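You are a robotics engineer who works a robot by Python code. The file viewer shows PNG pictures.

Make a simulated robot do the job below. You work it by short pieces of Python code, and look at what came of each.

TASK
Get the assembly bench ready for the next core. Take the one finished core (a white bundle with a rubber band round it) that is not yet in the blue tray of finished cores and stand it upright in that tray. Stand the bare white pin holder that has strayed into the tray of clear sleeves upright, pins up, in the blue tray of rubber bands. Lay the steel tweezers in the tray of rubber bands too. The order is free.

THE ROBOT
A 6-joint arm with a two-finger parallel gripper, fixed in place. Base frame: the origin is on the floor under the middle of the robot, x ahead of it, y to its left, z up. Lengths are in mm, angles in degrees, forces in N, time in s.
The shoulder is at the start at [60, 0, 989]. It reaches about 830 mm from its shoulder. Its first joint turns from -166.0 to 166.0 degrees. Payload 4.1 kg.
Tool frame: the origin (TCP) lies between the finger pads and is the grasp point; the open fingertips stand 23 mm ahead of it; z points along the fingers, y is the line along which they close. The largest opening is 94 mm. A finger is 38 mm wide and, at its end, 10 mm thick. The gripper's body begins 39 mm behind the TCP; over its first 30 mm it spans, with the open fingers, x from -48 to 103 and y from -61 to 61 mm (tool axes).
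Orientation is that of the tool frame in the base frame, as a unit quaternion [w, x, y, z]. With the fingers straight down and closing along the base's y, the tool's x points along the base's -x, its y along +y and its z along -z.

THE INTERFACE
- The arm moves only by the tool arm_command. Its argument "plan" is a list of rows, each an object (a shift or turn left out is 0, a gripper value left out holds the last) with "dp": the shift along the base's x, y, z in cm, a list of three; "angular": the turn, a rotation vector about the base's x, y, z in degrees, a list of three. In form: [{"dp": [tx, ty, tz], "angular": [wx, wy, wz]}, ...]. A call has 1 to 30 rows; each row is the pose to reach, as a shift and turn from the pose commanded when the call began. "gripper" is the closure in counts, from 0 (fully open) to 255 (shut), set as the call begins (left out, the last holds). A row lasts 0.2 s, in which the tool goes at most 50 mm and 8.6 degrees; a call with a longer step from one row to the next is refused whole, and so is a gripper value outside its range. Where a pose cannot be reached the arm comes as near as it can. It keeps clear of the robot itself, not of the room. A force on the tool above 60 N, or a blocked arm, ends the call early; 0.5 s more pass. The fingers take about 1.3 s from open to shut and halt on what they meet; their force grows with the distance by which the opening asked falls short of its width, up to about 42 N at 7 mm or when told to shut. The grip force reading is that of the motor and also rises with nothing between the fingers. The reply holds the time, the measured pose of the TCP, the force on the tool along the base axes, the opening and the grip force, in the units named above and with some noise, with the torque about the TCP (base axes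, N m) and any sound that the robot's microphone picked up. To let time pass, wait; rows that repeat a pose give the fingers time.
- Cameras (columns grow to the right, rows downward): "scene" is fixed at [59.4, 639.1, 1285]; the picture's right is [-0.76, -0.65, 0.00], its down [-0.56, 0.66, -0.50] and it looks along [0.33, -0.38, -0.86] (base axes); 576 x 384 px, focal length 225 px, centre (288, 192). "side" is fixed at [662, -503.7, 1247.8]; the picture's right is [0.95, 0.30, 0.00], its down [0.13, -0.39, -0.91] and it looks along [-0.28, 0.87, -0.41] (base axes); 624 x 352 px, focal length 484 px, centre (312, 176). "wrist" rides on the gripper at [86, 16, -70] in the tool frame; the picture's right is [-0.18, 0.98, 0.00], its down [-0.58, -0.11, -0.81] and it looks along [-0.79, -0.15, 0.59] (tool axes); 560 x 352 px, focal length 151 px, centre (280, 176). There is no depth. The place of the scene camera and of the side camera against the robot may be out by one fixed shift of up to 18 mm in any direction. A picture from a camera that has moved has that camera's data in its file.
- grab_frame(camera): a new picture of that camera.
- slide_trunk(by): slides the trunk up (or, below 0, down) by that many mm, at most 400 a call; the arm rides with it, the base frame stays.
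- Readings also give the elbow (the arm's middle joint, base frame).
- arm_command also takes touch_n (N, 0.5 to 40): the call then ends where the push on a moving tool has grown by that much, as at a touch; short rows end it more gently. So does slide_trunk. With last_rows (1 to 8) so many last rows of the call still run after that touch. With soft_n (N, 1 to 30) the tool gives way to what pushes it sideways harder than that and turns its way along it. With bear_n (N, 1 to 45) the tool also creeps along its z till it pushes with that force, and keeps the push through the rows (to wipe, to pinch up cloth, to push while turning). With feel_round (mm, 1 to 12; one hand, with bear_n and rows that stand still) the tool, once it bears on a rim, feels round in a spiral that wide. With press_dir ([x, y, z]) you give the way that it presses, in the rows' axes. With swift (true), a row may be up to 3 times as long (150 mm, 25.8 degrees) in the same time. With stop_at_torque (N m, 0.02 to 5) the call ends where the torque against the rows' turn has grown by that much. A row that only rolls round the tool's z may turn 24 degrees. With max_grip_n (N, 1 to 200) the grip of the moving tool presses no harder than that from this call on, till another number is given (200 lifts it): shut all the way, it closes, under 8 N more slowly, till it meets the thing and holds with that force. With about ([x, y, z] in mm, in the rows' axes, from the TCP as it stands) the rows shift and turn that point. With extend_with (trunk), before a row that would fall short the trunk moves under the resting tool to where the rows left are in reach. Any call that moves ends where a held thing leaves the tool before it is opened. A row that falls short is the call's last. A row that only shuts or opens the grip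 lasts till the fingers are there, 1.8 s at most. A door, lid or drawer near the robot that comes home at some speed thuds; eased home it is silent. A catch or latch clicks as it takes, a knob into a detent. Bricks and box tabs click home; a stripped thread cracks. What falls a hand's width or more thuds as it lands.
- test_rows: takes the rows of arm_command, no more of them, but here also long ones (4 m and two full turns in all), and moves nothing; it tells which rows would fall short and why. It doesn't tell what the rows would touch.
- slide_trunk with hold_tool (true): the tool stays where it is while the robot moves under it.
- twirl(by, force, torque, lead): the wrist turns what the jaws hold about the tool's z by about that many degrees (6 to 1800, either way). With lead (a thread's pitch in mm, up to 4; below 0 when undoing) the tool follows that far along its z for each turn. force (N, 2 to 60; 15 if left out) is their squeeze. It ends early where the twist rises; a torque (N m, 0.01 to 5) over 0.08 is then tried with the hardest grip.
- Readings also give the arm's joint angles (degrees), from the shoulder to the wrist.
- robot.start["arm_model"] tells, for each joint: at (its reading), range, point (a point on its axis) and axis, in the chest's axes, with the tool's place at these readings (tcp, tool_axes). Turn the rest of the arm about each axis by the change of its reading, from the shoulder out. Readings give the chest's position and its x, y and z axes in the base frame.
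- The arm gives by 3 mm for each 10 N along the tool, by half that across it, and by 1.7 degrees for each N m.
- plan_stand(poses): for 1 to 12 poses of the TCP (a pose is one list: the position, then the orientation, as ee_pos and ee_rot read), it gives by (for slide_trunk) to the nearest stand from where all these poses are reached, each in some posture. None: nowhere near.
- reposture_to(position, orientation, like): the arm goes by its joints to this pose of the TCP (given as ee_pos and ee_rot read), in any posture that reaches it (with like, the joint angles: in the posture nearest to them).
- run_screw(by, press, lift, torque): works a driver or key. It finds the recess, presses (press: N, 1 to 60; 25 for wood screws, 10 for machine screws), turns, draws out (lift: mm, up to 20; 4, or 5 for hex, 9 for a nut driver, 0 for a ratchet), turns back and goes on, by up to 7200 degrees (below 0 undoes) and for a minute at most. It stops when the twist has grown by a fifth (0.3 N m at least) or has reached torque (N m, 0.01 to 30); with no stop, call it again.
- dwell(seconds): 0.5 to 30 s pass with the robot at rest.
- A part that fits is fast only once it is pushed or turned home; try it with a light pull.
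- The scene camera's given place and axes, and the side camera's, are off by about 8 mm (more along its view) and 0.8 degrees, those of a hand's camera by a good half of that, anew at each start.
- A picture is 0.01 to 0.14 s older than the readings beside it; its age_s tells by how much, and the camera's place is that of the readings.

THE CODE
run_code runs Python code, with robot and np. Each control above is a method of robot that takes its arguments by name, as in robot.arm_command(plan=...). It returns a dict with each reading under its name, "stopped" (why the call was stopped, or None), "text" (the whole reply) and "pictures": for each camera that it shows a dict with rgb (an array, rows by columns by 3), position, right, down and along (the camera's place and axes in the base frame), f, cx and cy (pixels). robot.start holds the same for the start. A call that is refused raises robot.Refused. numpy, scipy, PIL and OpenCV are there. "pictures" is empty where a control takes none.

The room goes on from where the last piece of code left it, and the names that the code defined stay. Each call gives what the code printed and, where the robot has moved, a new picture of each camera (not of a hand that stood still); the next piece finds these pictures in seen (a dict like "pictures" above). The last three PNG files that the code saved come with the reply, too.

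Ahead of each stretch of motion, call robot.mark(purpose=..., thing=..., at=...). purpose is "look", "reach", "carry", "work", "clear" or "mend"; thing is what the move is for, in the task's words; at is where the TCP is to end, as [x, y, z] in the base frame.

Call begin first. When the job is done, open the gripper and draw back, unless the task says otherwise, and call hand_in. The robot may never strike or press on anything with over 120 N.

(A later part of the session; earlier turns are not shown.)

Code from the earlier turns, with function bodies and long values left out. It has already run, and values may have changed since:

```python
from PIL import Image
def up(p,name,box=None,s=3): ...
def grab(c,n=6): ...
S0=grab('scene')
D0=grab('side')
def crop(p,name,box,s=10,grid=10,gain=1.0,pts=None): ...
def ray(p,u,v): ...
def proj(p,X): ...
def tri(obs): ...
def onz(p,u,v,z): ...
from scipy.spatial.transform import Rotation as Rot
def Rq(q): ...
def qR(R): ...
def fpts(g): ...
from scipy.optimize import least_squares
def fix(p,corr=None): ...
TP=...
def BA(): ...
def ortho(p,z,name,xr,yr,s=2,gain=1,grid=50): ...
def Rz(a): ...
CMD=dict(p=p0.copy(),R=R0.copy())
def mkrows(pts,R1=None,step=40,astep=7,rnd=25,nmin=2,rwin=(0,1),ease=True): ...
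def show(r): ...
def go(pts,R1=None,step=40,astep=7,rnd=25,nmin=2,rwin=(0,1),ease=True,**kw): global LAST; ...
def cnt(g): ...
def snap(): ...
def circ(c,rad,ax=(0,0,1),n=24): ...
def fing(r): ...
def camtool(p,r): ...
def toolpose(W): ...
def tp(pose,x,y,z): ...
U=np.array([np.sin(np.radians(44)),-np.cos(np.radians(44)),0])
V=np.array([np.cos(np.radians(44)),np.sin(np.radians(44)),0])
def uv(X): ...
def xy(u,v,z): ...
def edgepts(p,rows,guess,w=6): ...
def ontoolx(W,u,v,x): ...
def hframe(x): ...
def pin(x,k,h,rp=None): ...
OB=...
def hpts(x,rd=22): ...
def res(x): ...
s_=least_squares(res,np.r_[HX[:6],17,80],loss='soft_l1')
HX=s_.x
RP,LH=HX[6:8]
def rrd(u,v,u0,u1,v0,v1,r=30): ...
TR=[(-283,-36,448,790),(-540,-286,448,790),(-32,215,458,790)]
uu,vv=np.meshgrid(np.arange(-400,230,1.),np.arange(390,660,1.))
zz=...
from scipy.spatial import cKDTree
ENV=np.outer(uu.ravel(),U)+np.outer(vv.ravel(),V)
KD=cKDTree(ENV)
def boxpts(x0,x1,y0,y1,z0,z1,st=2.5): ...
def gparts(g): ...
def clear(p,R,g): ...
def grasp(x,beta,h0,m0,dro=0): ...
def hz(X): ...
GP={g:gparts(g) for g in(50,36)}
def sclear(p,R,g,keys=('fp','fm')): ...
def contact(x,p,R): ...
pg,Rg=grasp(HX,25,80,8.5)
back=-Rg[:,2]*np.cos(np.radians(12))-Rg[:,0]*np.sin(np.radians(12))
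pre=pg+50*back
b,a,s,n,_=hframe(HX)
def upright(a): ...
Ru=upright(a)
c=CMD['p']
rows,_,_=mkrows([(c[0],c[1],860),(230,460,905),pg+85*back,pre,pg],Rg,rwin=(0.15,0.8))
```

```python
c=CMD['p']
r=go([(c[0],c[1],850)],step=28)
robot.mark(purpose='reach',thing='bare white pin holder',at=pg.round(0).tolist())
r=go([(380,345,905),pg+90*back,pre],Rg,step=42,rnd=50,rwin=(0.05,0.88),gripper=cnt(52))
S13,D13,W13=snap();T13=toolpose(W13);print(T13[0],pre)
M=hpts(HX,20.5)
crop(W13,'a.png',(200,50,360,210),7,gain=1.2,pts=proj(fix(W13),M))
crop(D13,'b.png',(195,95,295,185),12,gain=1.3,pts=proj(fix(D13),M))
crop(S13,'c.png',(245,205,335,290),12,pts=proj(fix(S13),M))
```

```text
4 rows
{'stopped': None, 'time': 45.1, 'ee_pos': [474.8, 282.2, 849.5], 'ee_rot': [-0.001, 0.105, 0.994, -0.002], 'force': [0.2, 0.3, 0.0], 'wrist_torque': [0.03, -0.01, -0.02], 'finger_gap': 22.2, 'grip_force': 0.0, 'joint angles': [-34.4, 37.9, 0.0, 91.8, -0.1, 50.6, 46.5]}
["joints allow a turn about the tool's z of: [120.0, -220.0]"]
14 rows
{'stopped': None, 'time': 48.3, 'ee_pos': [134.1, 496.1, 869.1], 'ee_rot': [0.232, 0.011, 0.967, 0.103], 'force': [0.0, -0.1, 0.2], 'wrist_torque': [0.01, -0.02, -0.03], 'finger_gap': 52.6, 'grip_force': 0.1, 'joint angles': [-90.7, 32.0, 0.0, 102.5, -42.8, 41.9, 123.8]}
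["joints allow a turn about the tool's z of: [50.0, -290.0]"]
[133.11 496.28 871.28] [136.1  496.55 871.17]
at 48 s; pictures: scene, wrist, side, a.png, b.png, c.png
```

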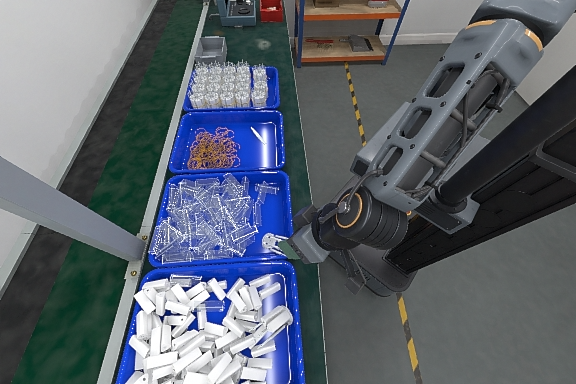

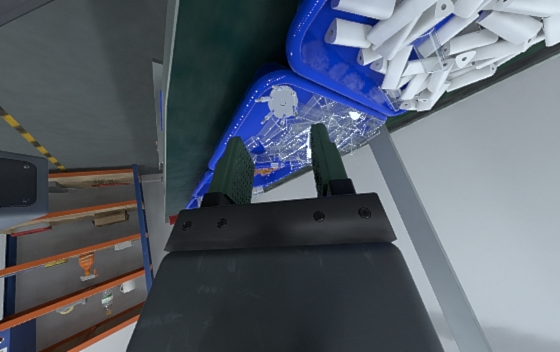

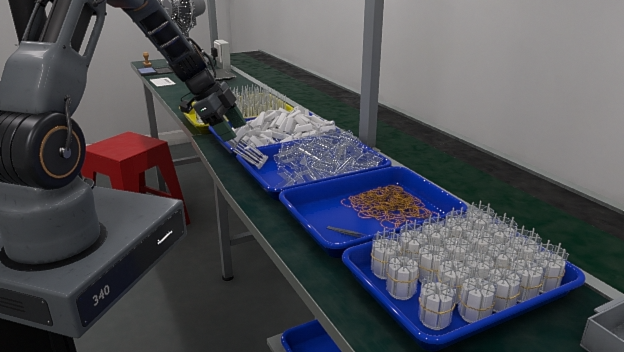

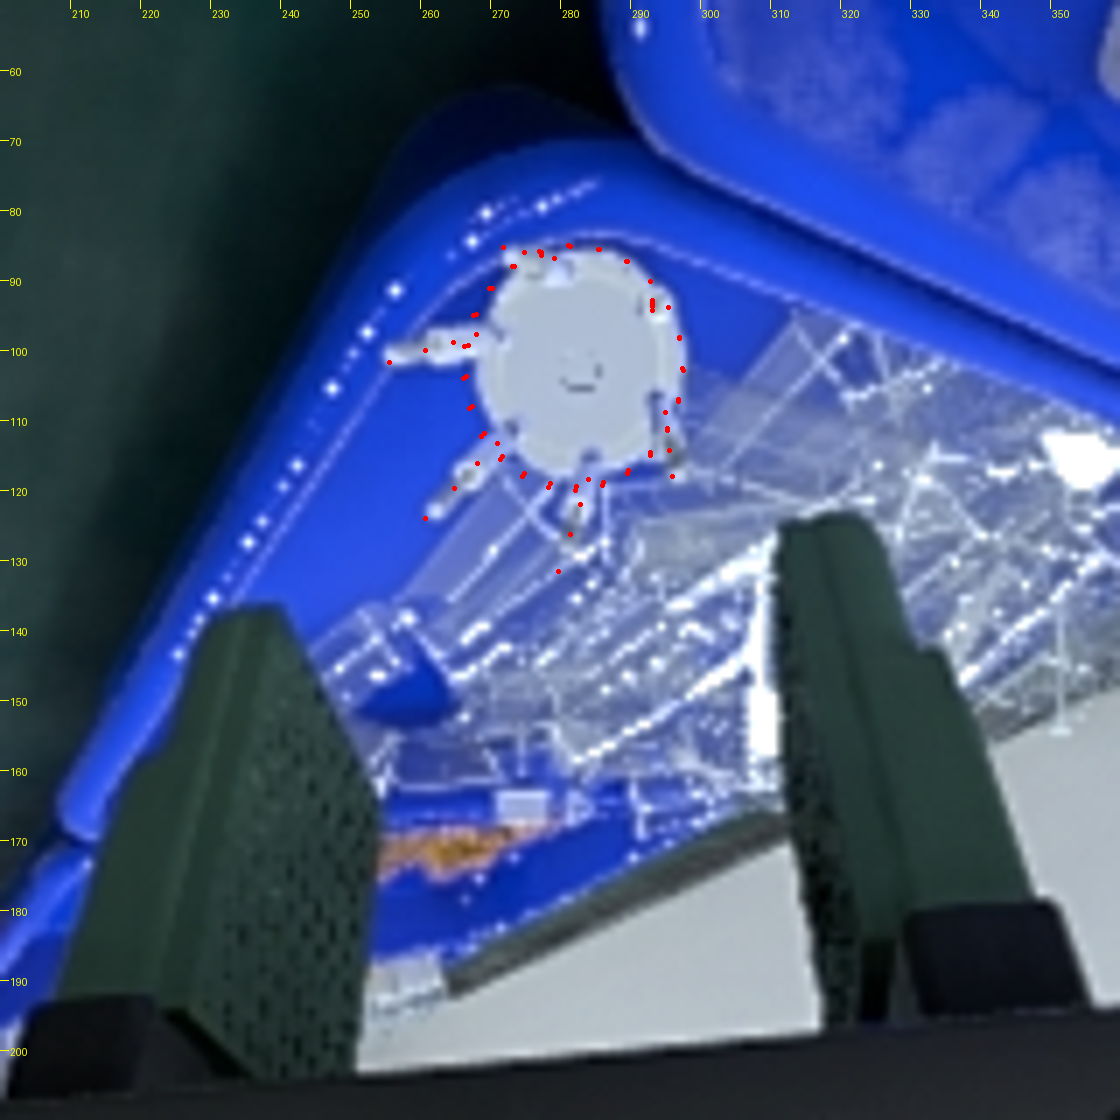

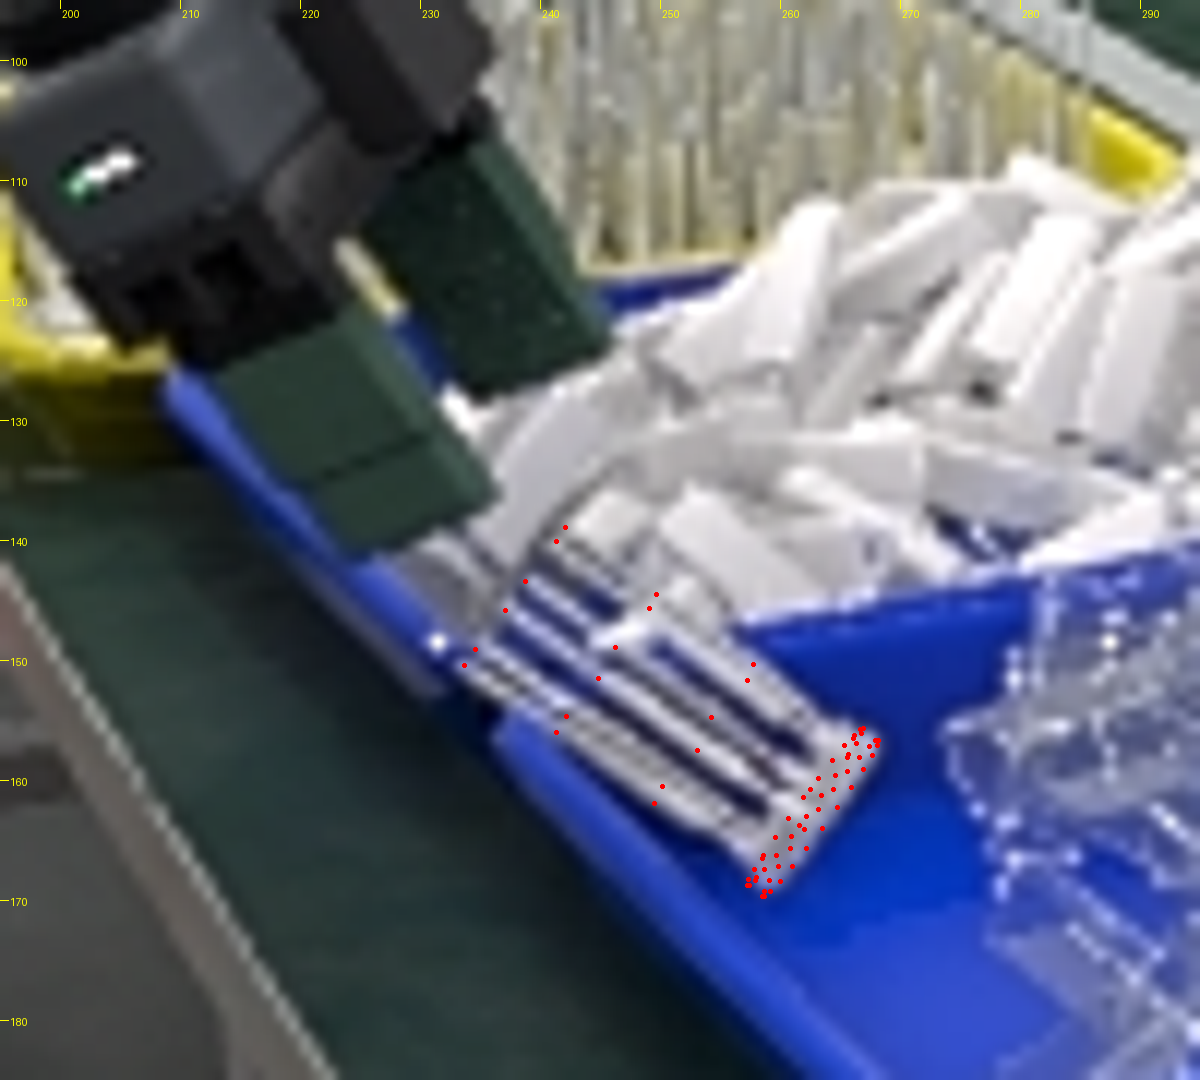

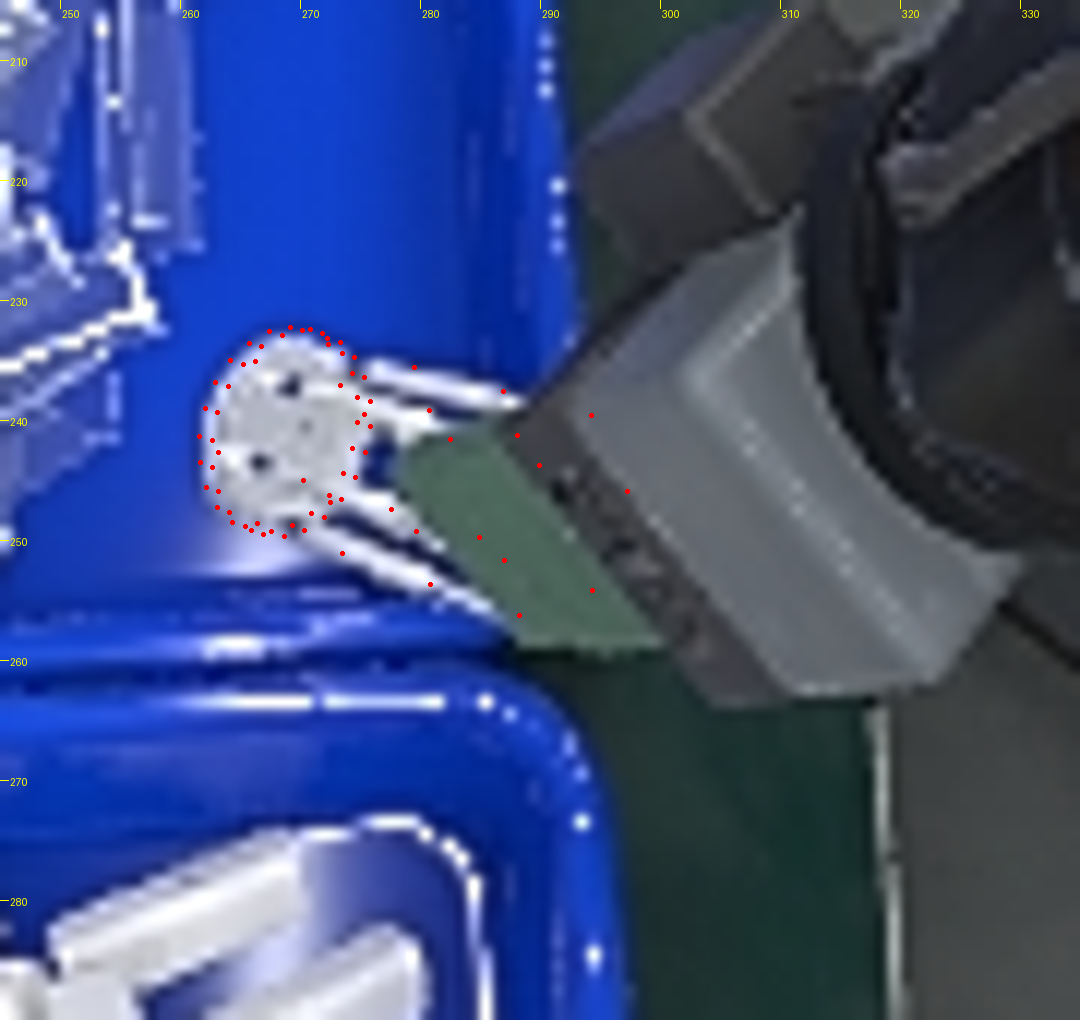

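```python
r=go([pg+[1.3,0,0.7]],step=5,ease=False,touch_n=4)
S14,D14,W14=snap();T14=toolpose(W14);print(T14[0],pg)
print((np.array([pin(HX,k,LH) for k in range(6)])-T14[0])@T14[1])
crop(W14,'a.png',(220,90,340,210),9,gain=1.2,pts=proj(fix(W14),M))
crop(D14,'b.png',(195,95,295,185),12,gain=1.3,pts=proj(fix(D14),M))
```

```text
10 rows
{'stopped': None, 'time': 50.7, 'ee_pos': [148.9, 507.8, 825.1], 'ee_rot': [0.232, 0.012, 0.967, 0.103], 'force': [1.0, -0.3, 0.5], 'wrist_torque': [0.04, 0.01, -0.05], 'finger_gap': 52.6, 'grip_force': 0.1, 'joint angles': [-89.0, 38.7, 0.0, 100.2, -46.8, 37.8, 127.3]}
["joints allow a turn about the tool's z of: [40.0, -300.0]"]
[148.15 506.28 826.43] [148.83 507.01 823.96]
[[ 24.63   0.23  15.57]
 [ 16.13  16.51  11.53]
 [ -0.93  16.49   3.6 ]
 [ -9.47   0.19  -0.28]
 [ -0.97 -16.08   3.76]
 [ 16.09 -16.07  11.69]]
at 51 s; pictures: scene, wrist, side, a.png, b.png
```

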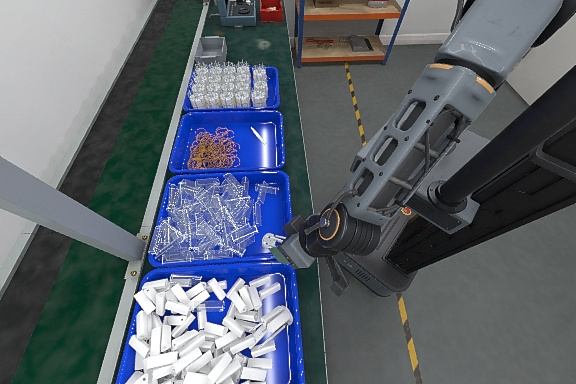

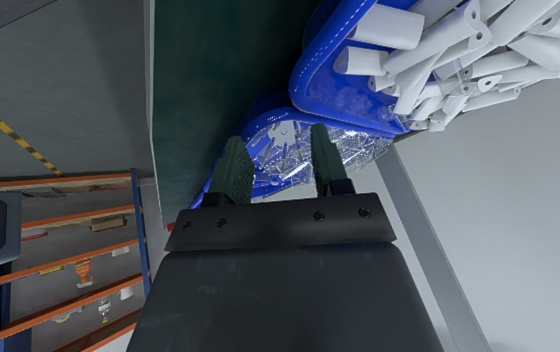

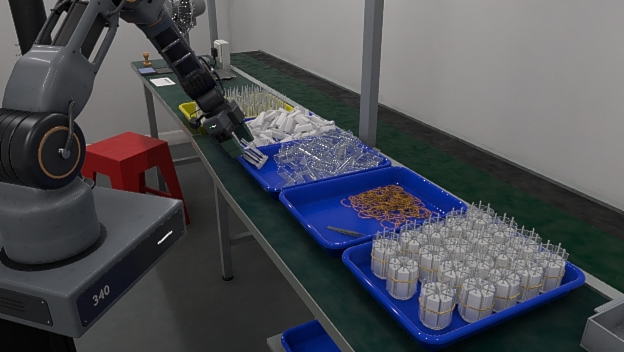

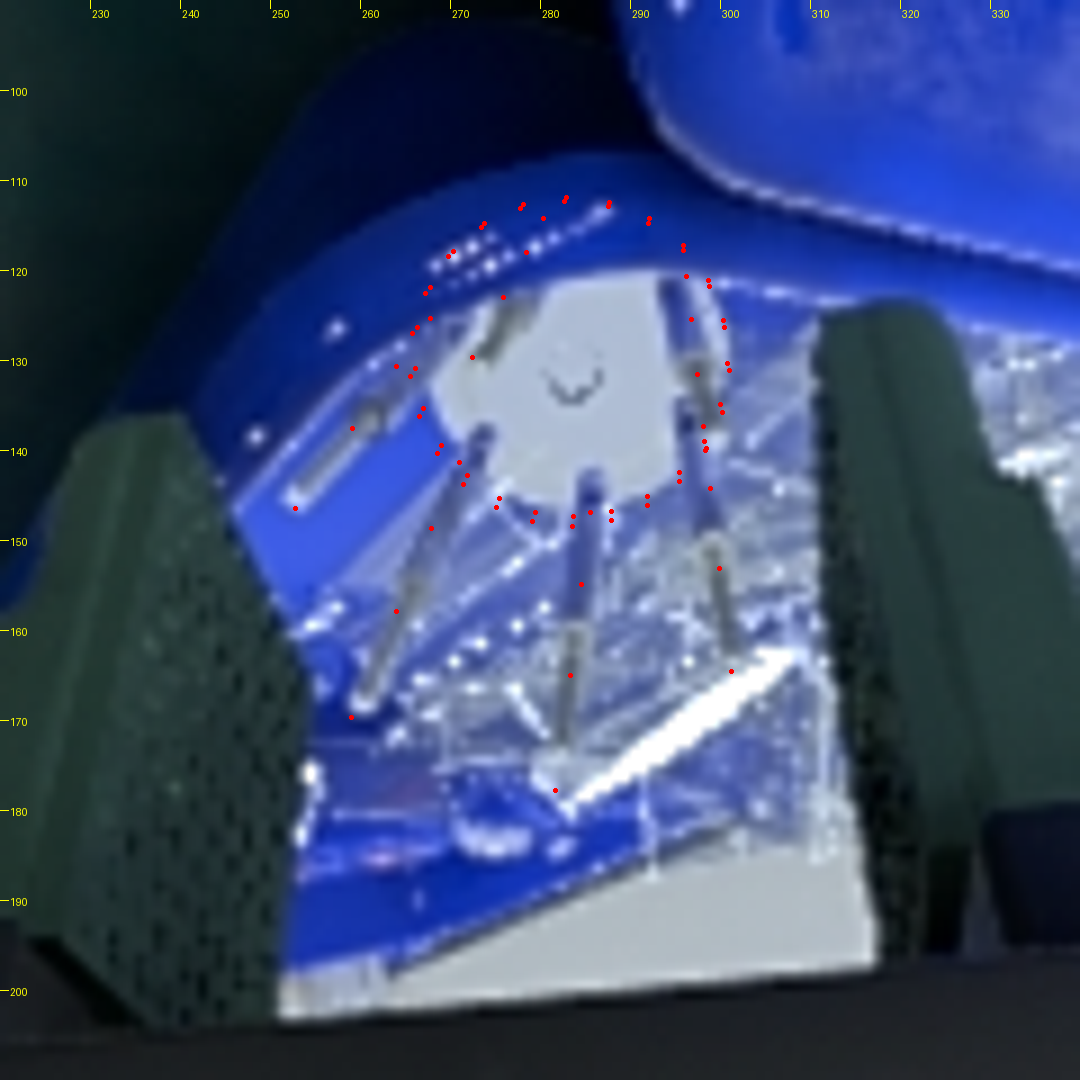

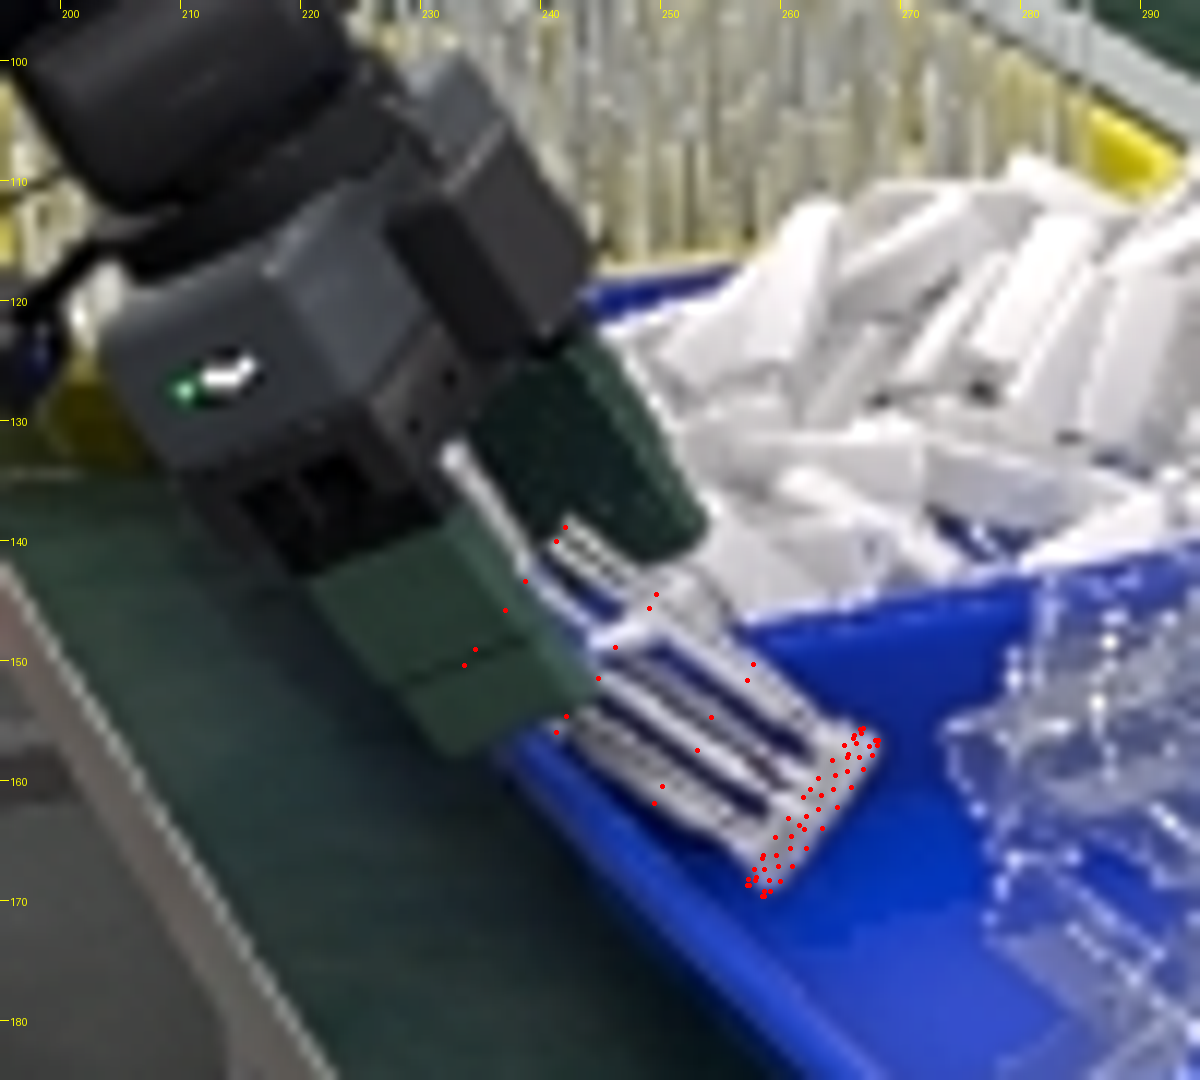

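```python
r=robot.arm_command(plan=[{}],gripper=255,max_grip_n=9);show(r)
S15,D15,W15=snap();T15=toolpose(W15);print(T15[0])
crop(W15,'a.png',(220,90,340,210),9,gain=1.2,pts=proj(fix(W15),M))
crop(D15,'b.png',(195,95,295,185),12,gain=1.3,pts=proj(fix(D15),M))
```

```text
{'stopped': None, 'time': 52.5, 'ee_pos': [147.6, 507.0, 826.6], 'ee_rot': [0.232, 0.012, 0.967, 0.102], 'force': [-0.7, -0.5, 0.8], 'wrist_torque': [0.03, -0.01, -0.01], 'finger_gap': 35.0, 'grip_force': 11.0, 'joint angles': [-89.0, 38.8, 0.0, 100.0, -46.7, 38.0, 127.2]}
['mean force: [-0.05, -0.02, 0.04]', "joints allow a turn about the tool's z of: [40.0, -300.0]"]
[147.44 508.4  826.94]
at 53 s; pictures: scene, wrist, side, a.png, b.png
```

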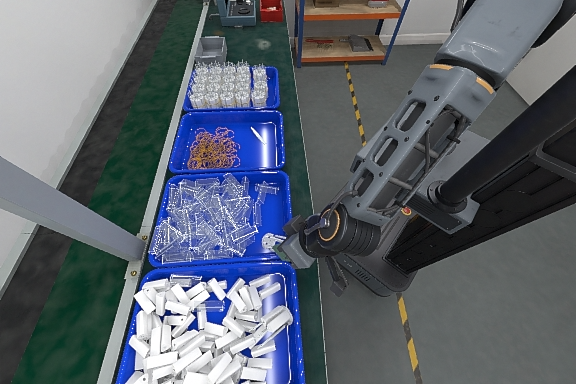

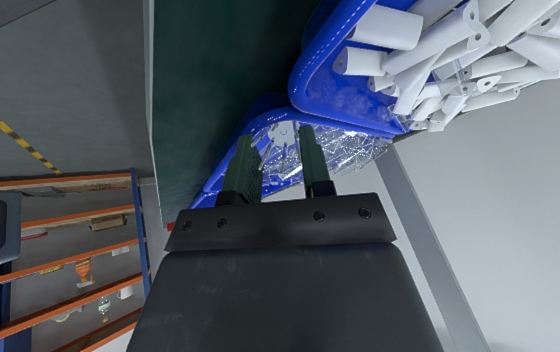

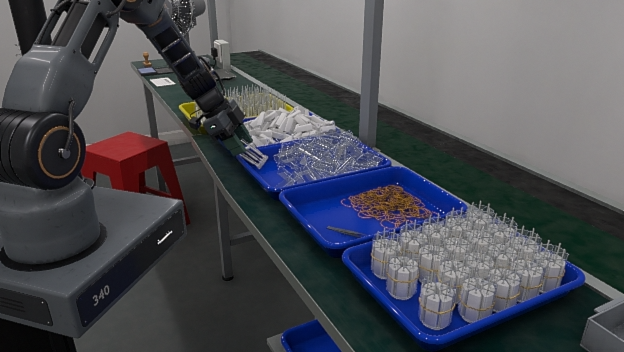

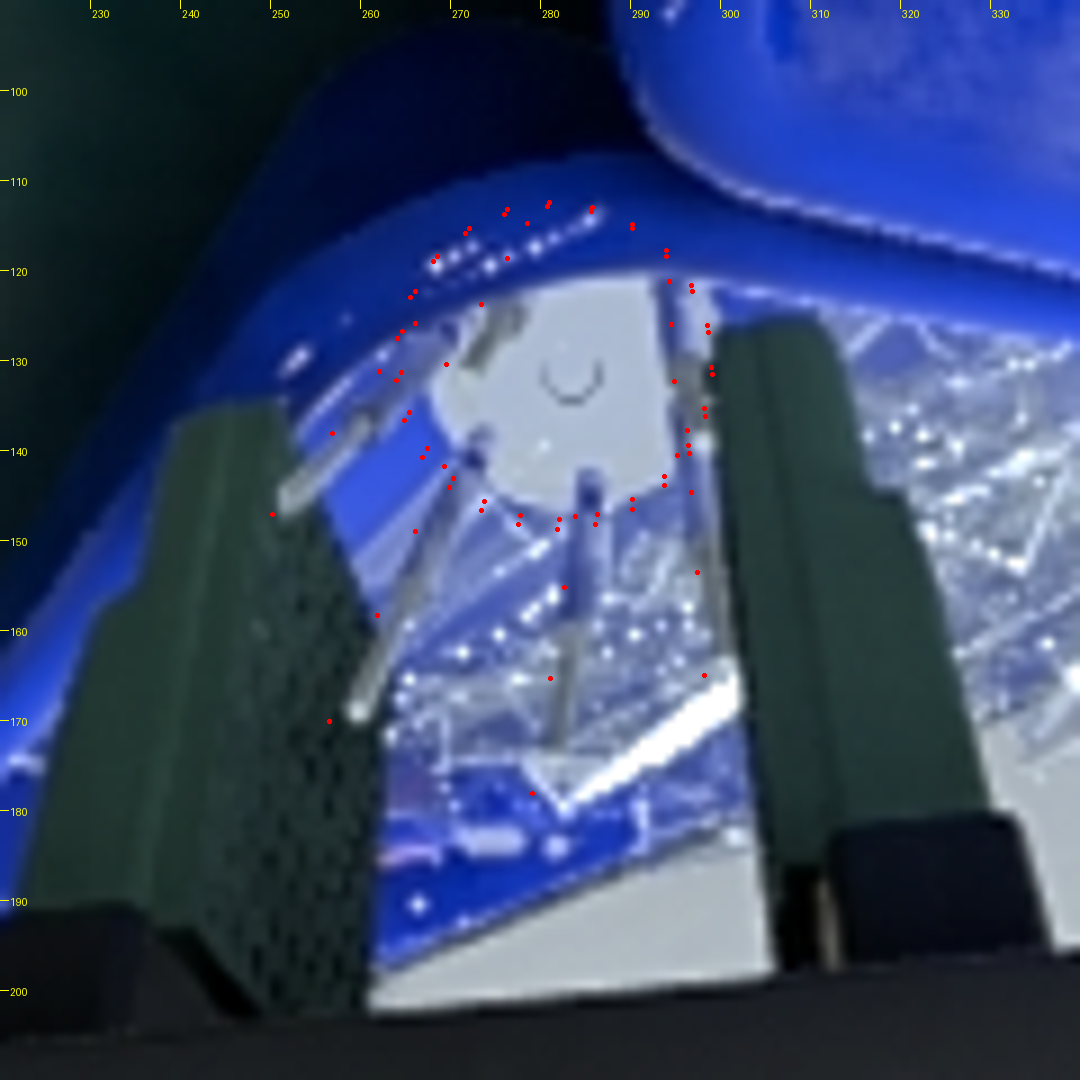

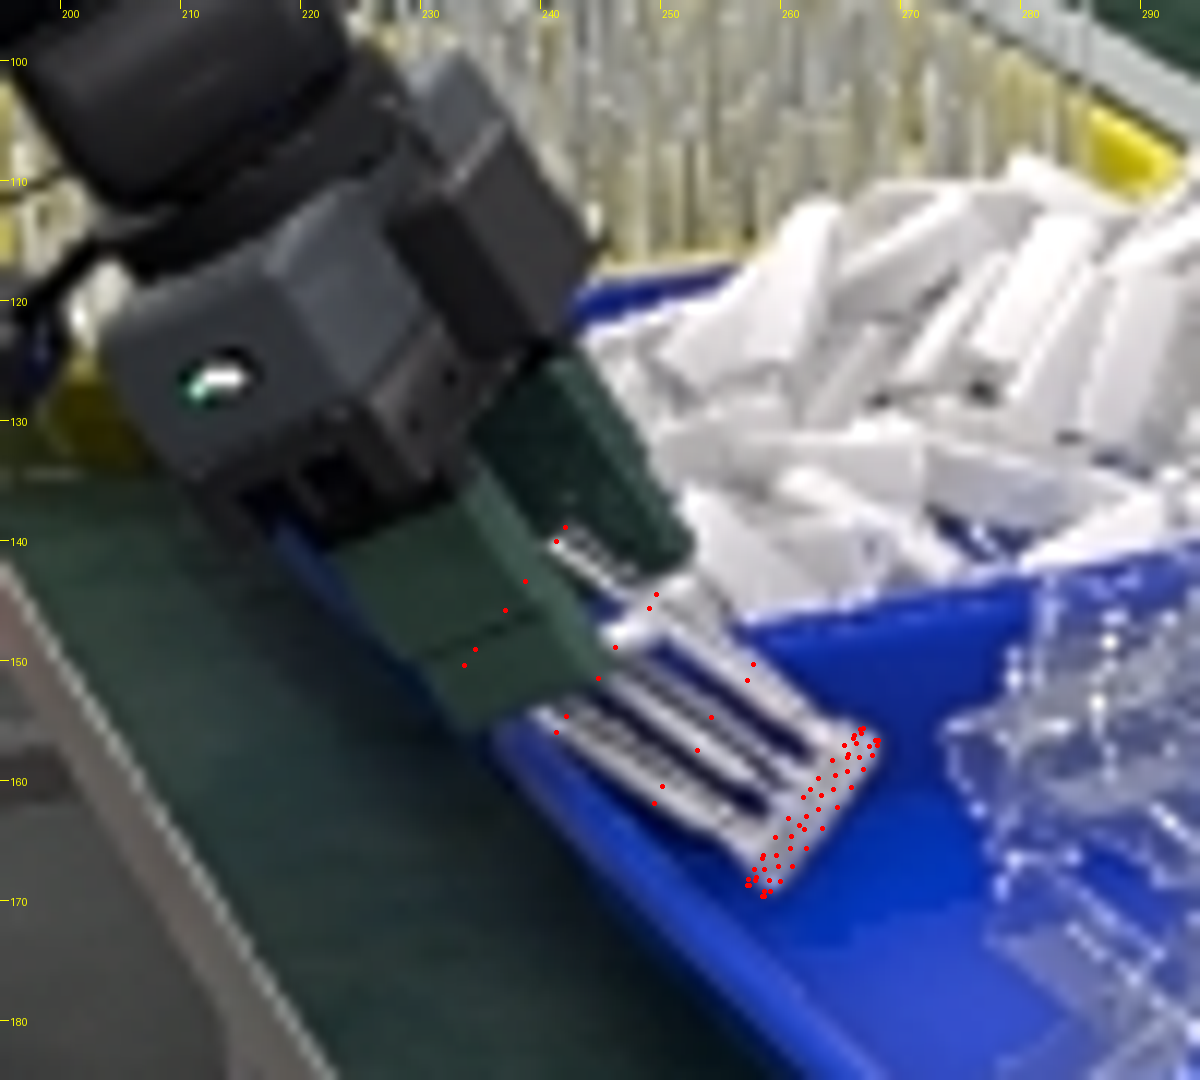

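```python
pgr=np.array([147.8,507.2,826.5]);Rgr=T15[1]
b,a,s,n,_=hframe(HX)
bt=Rgr.T@(b-pgr);at=Rgr.T@a;Mt=(hpts(HX,20.5)-pgr)@Rgr;print(bt,at)
Rp=Rz(-5)@upright(CMD['R']@at)@CMD['R']
base=xy(45,545,752.4);pp=base-Rp@bt;print(pp,Rp@at)
robot.mark(purpose='carry',thing='bare white pin holder',at=pp.round(0).tolist())
c=CMD['p']
pts=[(c[0]+3,c[1],925),(pp[0],pp[1],925),pp+[0,0,14]]
rows,_,_=mkrows(pts,Rp,step=34,astep=6,rnd=35,rwin=(0.12,0.75));print(robot.test_rows(plan=rows)['text'])
print([round(float(((Mt@(Rot.from_rotvec(w['angular'],degrees=True).as_matrix()@CMD['R']).T+c+np.array(w['dp'])*10)[:,2]).min())) for w in rows])
r=go(pts,Rp,step=34,astep=6,rnd=35,rwin=(0.12,0.75))
S16,D16,W16=snap();T16=toolpose(W16);print(T16[0],T16[1]@at)
M=Mt@T16[1].T+T16[0]
crop(W16,'a.png',(220,90,340,210),9,gain=1.2,pts=proj(fix(W16),M))
crop(D16,'b.png',(285,140,375,230),12,gain=1.3,pts=proj(fix(D16),M))
crop(S16,'c.png',(215,110,295,185),12,pts=proj(fix(S16),M))
```

```text
[-25.81  -0.25  78.77] [ 0.42 -0.01 -0.91]
[433.09 345.4  834.7 ] [-0. -0.  1.]
every row is in reach
[760, 775, 798, 825, 843, 842, 839, 838, 837, 838, 839, 841, 843, 838, 813, 790, 775, 766]
18 rows
{'stopped': None, 'time': 56.6, 'ee_pos': [431.7, 345.6, 848.2], 'ee_rot': [-0.216, 0.077, 0.973, 0.013], 'force': [-0.8, -1.0, -0.3], 'wrist_torque': [0.05, 0.0, 0.04], 'finger_gap': 35.0, 'grip_force': 11.0, 'joint angles': [-36.9, 48.7, 0.0, 75.5, 17.9, 74.8, 38.3]}
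["joints allow a turn about the tool's z of: [130.0, -210.0]"]
[432.78 345.95 848.3 ] [-0.  0.  1.]
at 57 s; pictures: scene, wrist, side, a.png, b.png, c.png
```

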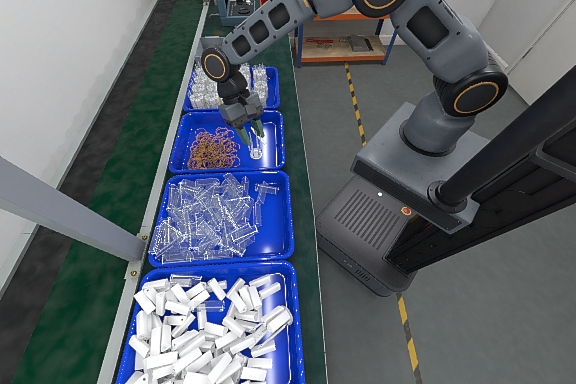

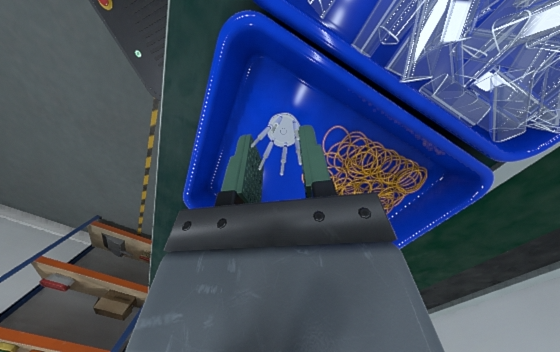

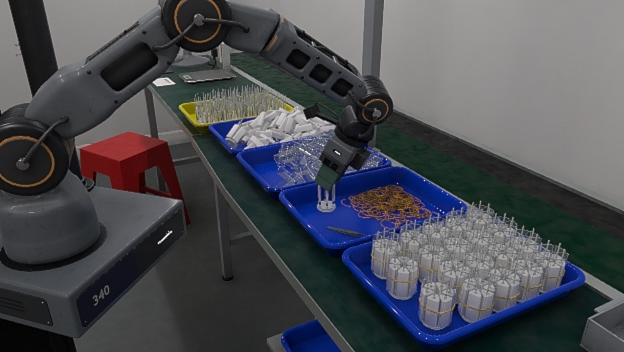

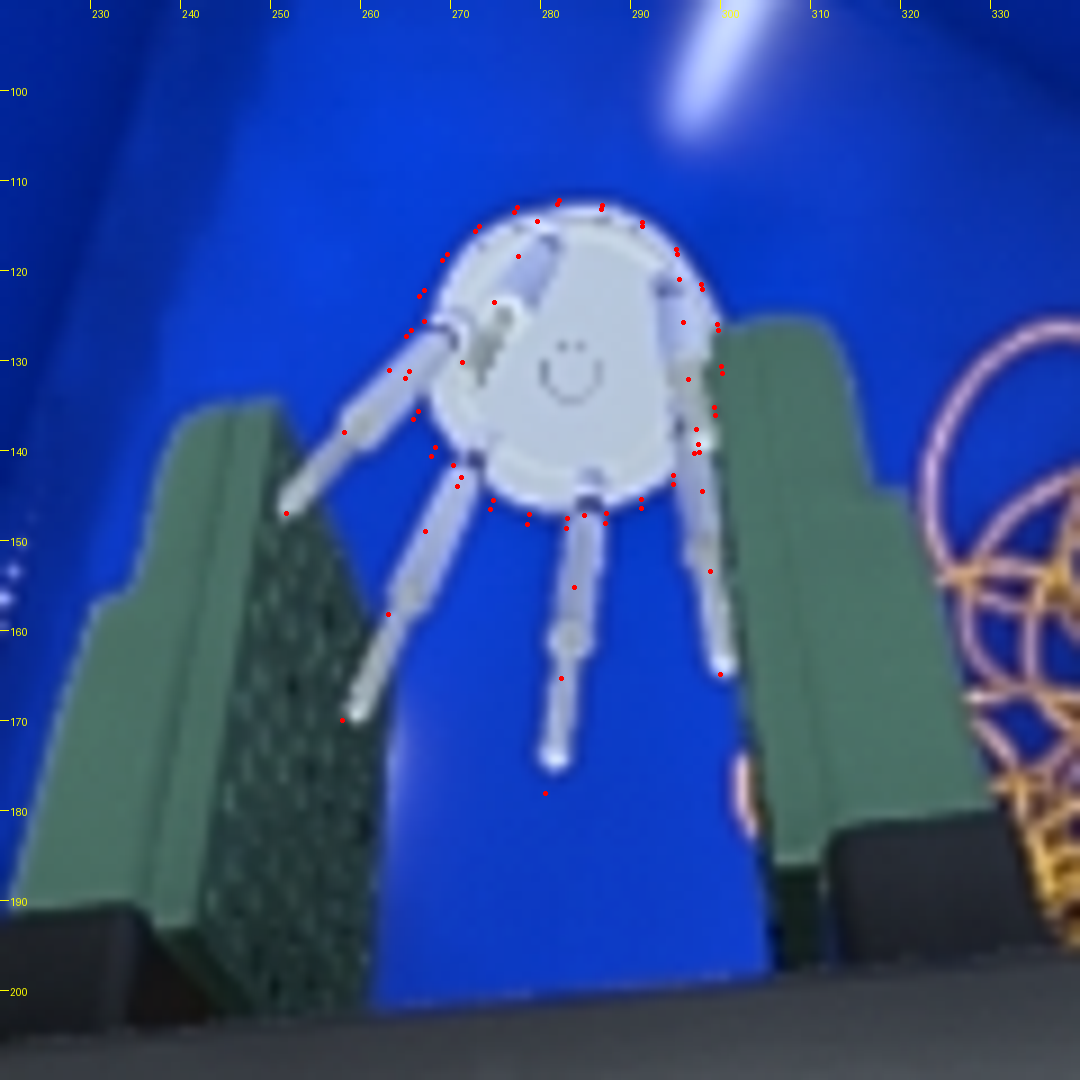

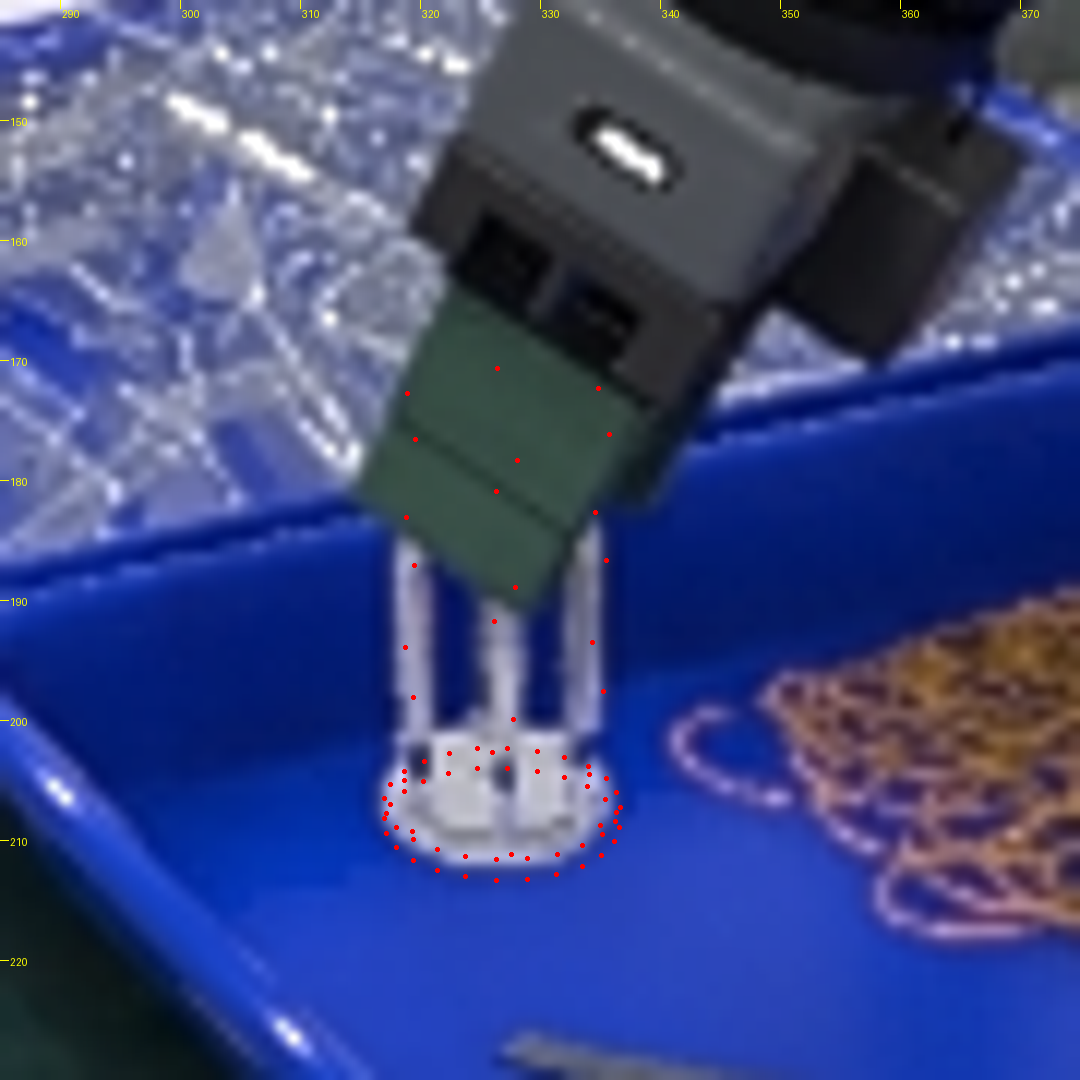

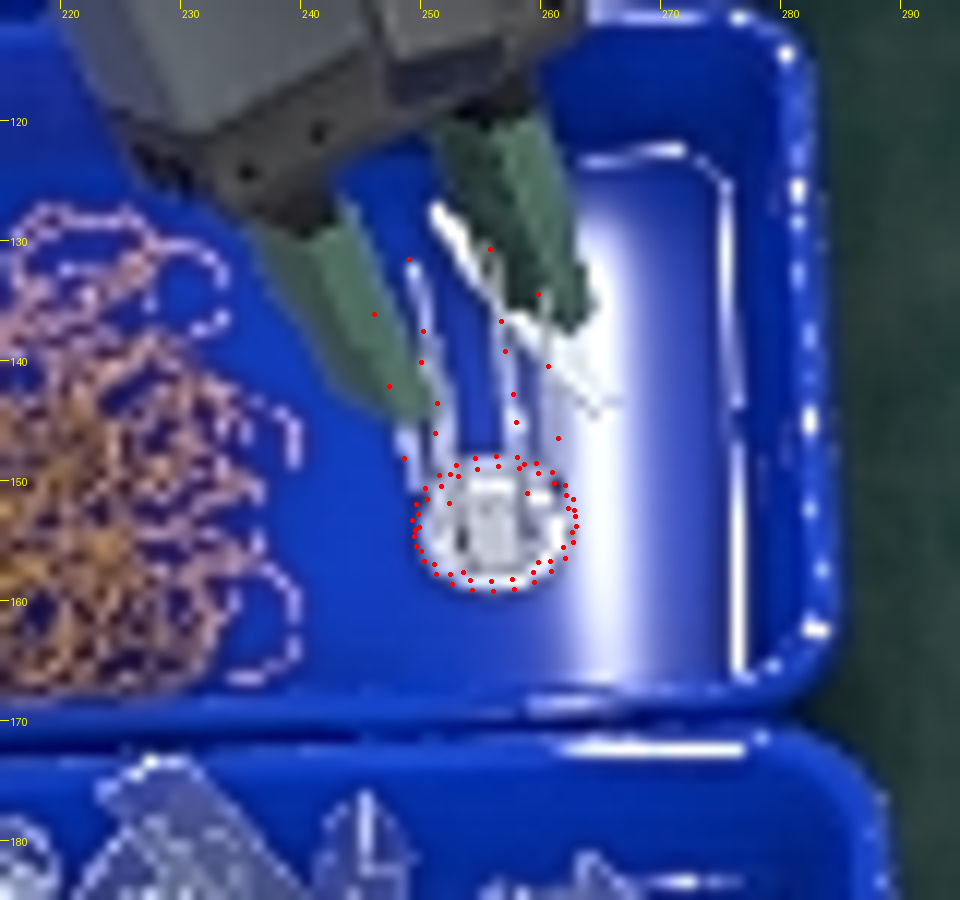

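```python
r=go([pp-[0,0,6]],step=1.5,ease=False,touch_n=2.2)
S17,D17,W17=snap();T17=toolpose(W17);print(T17[0])
M=Mt@T17[1].T+T17[0]
crop(W17,'a.png',(220,90,340,210),8,gain=1.2,pts=proj(fix(W17),M))
crop(D17,'b.png',(285,150,375,240),10,gain=1.3,pts=proj(fix(D17),circ(base,20.5)))
```

```text
14 rows
{'stopped': "stopped in row 12: the force on the tool changed by as much as was asked; the commanded pose now lies on the row's line, as far along as the tool got", 'time': 59.5, 'ee_pos': [433.6, 344.5, 835.4], 'ee_rot': [-0.215, 0.077, 0.974, 0.013], 'force': [-0.4, -0.1, 0.9], 'wrist_torque': [0.0, 0.0, 0.05], 'finger_gap': 35.0, 'grip_force': 10.6, 'joint angles': [-36.9, 49.9, 0.0, 75.5, 18.0, 73.6, 37.9]}
["joints allow a turn about the tool's z of: [130.0, -210.0]", "stopped in row 12: the force on the tool changed by as much as was asked; the commanded pose now lies on the row's line, as far along as the tool got"]
[433.66 345.01 835.98]
at 59 s; pictures: scene, wrist, side, a.png, b.png
```

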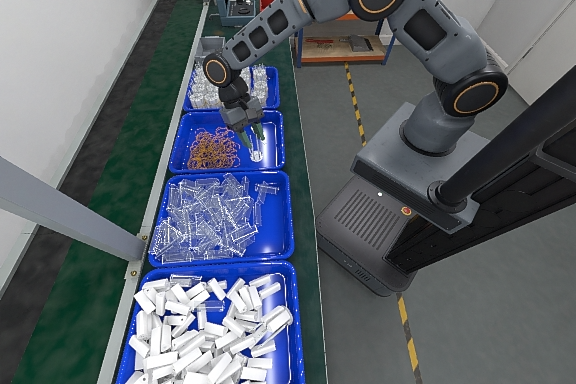

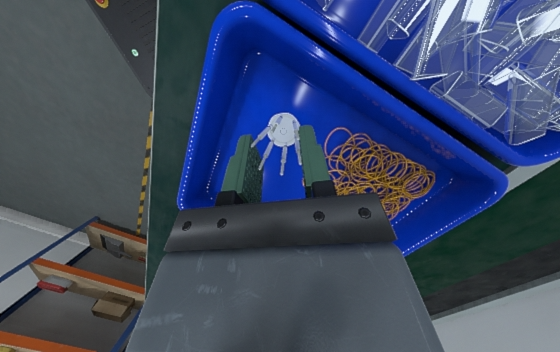

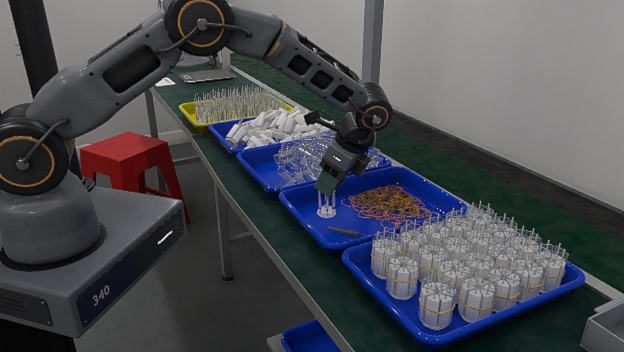

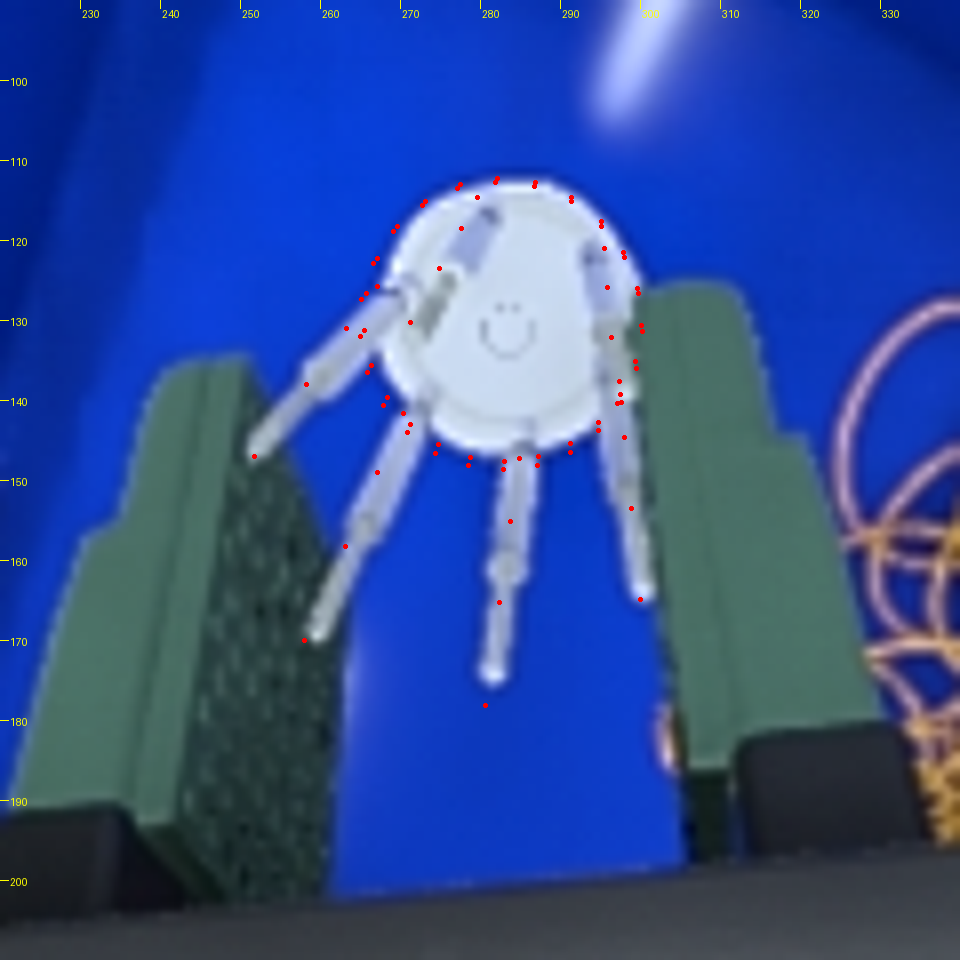

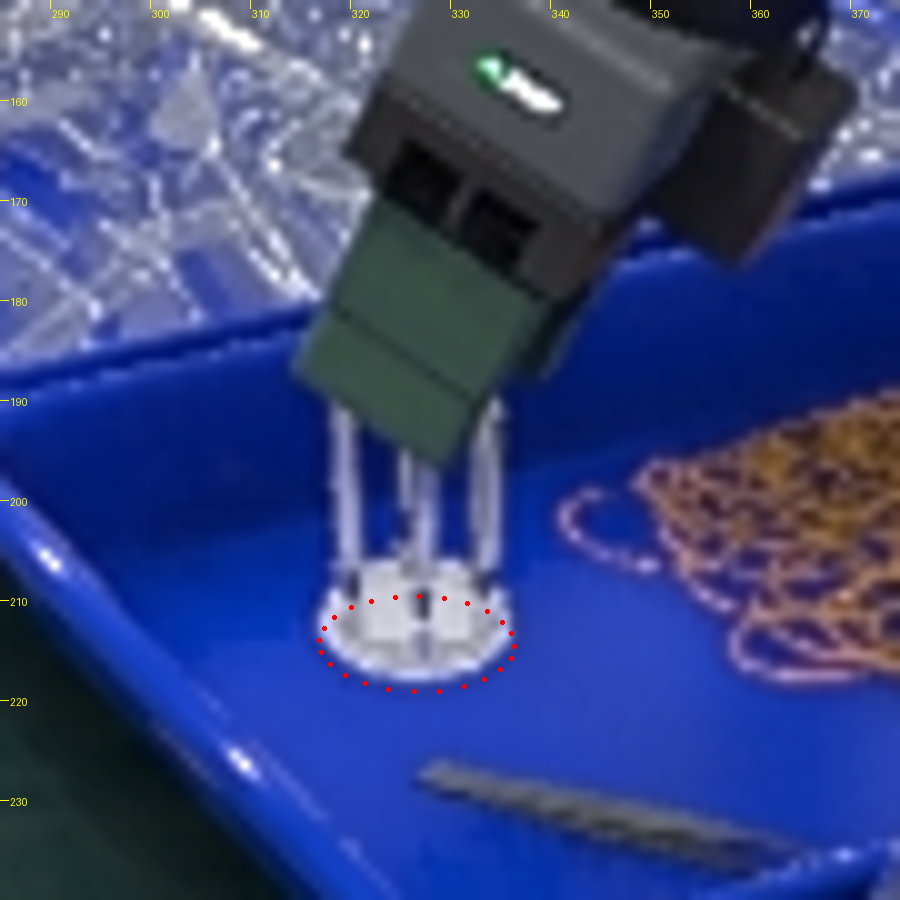

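```python
CMD['p']=np.array([pp[0],pp[1],835.4])
end=np.array([385,305,985.])
robot.mark(purpose='clear',thing='bare white pin holder',at=end.tolist())
r=robot.arm_command(plan=[{}],gripper=cnt(58));show(r)
r=go([(pp[0],pp[1],915),end],step=36,rnd=30,gripper=0)
S18,D18,W18=snap()
crop(D18,'a.png',(265,150,600,352),5,gain=1.3,grid=0)
a_=np.hstack([S0['rgb'][30:384,100:330],S18['rgb'][30:384,100:330]])
Image.fromarray(a_).resize((a_.shape[1]*4,a_.shape[0]*4),Image.LANCZOS).save('b.png')
def dif(A,B):
    A=A['rgb'].astype(float);B=B['rgb'].astype(float);return np.clip(np.abs(A-B*np.median((A+1)/(B+1))).max(2)*4,0,255).astype('u1')
d1=dif(S0,S18);d2=dif(D0,D18)
im=np.zeros((384+352,624),'u1');im[:384,:576]=d1;im[384:]=d2
Image.fromarray(im).resize((1248,1472)).save('c.png')
```

```text
{'stopped': None, 'time': 60.6, 'ee_pos': [433.6, 344.6, 835.2], 'ee_rot': [-0.215, 0.077, 0.974, 0.013], 'force': [-0.1, -0.6, 1.4], 'wrist_torque': [0.02, -0.03, 0.0], 'finger_gap': 58.0, 'grip_force': 0.0, 'joint angles': [-36.9, 50.0, 0.0, 75.5, 18.0, 73.6, 37.9]}
['mean force: [0.1, -0.14, 0.29]', "joints allow a turn about the tool's z of: [130.0, -210.0]"]
6 rows
{'stopped': None, 'time': 62.3, 'ee_pos': [382.8, 306.1, 984.3], 'ee_rot': [-0.215, 0.078, 0.973, 0.013], 'force': [1.2, -0.3, -0.3], 'wrist_torque': [0.02, 0.03, -0.02], 'finger_gap': 94.1, 'grip_force': 0.1, 'joint angles': [-36.5, 26.6, 0.0, 87.8, 17.2, 84.1, 41.0]}
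["joints allow a turn about the tool's z of: [130.0, -210.0]"]
at 62 s; pictures: scene, wrist, side, a.png, b.png, c.png
```

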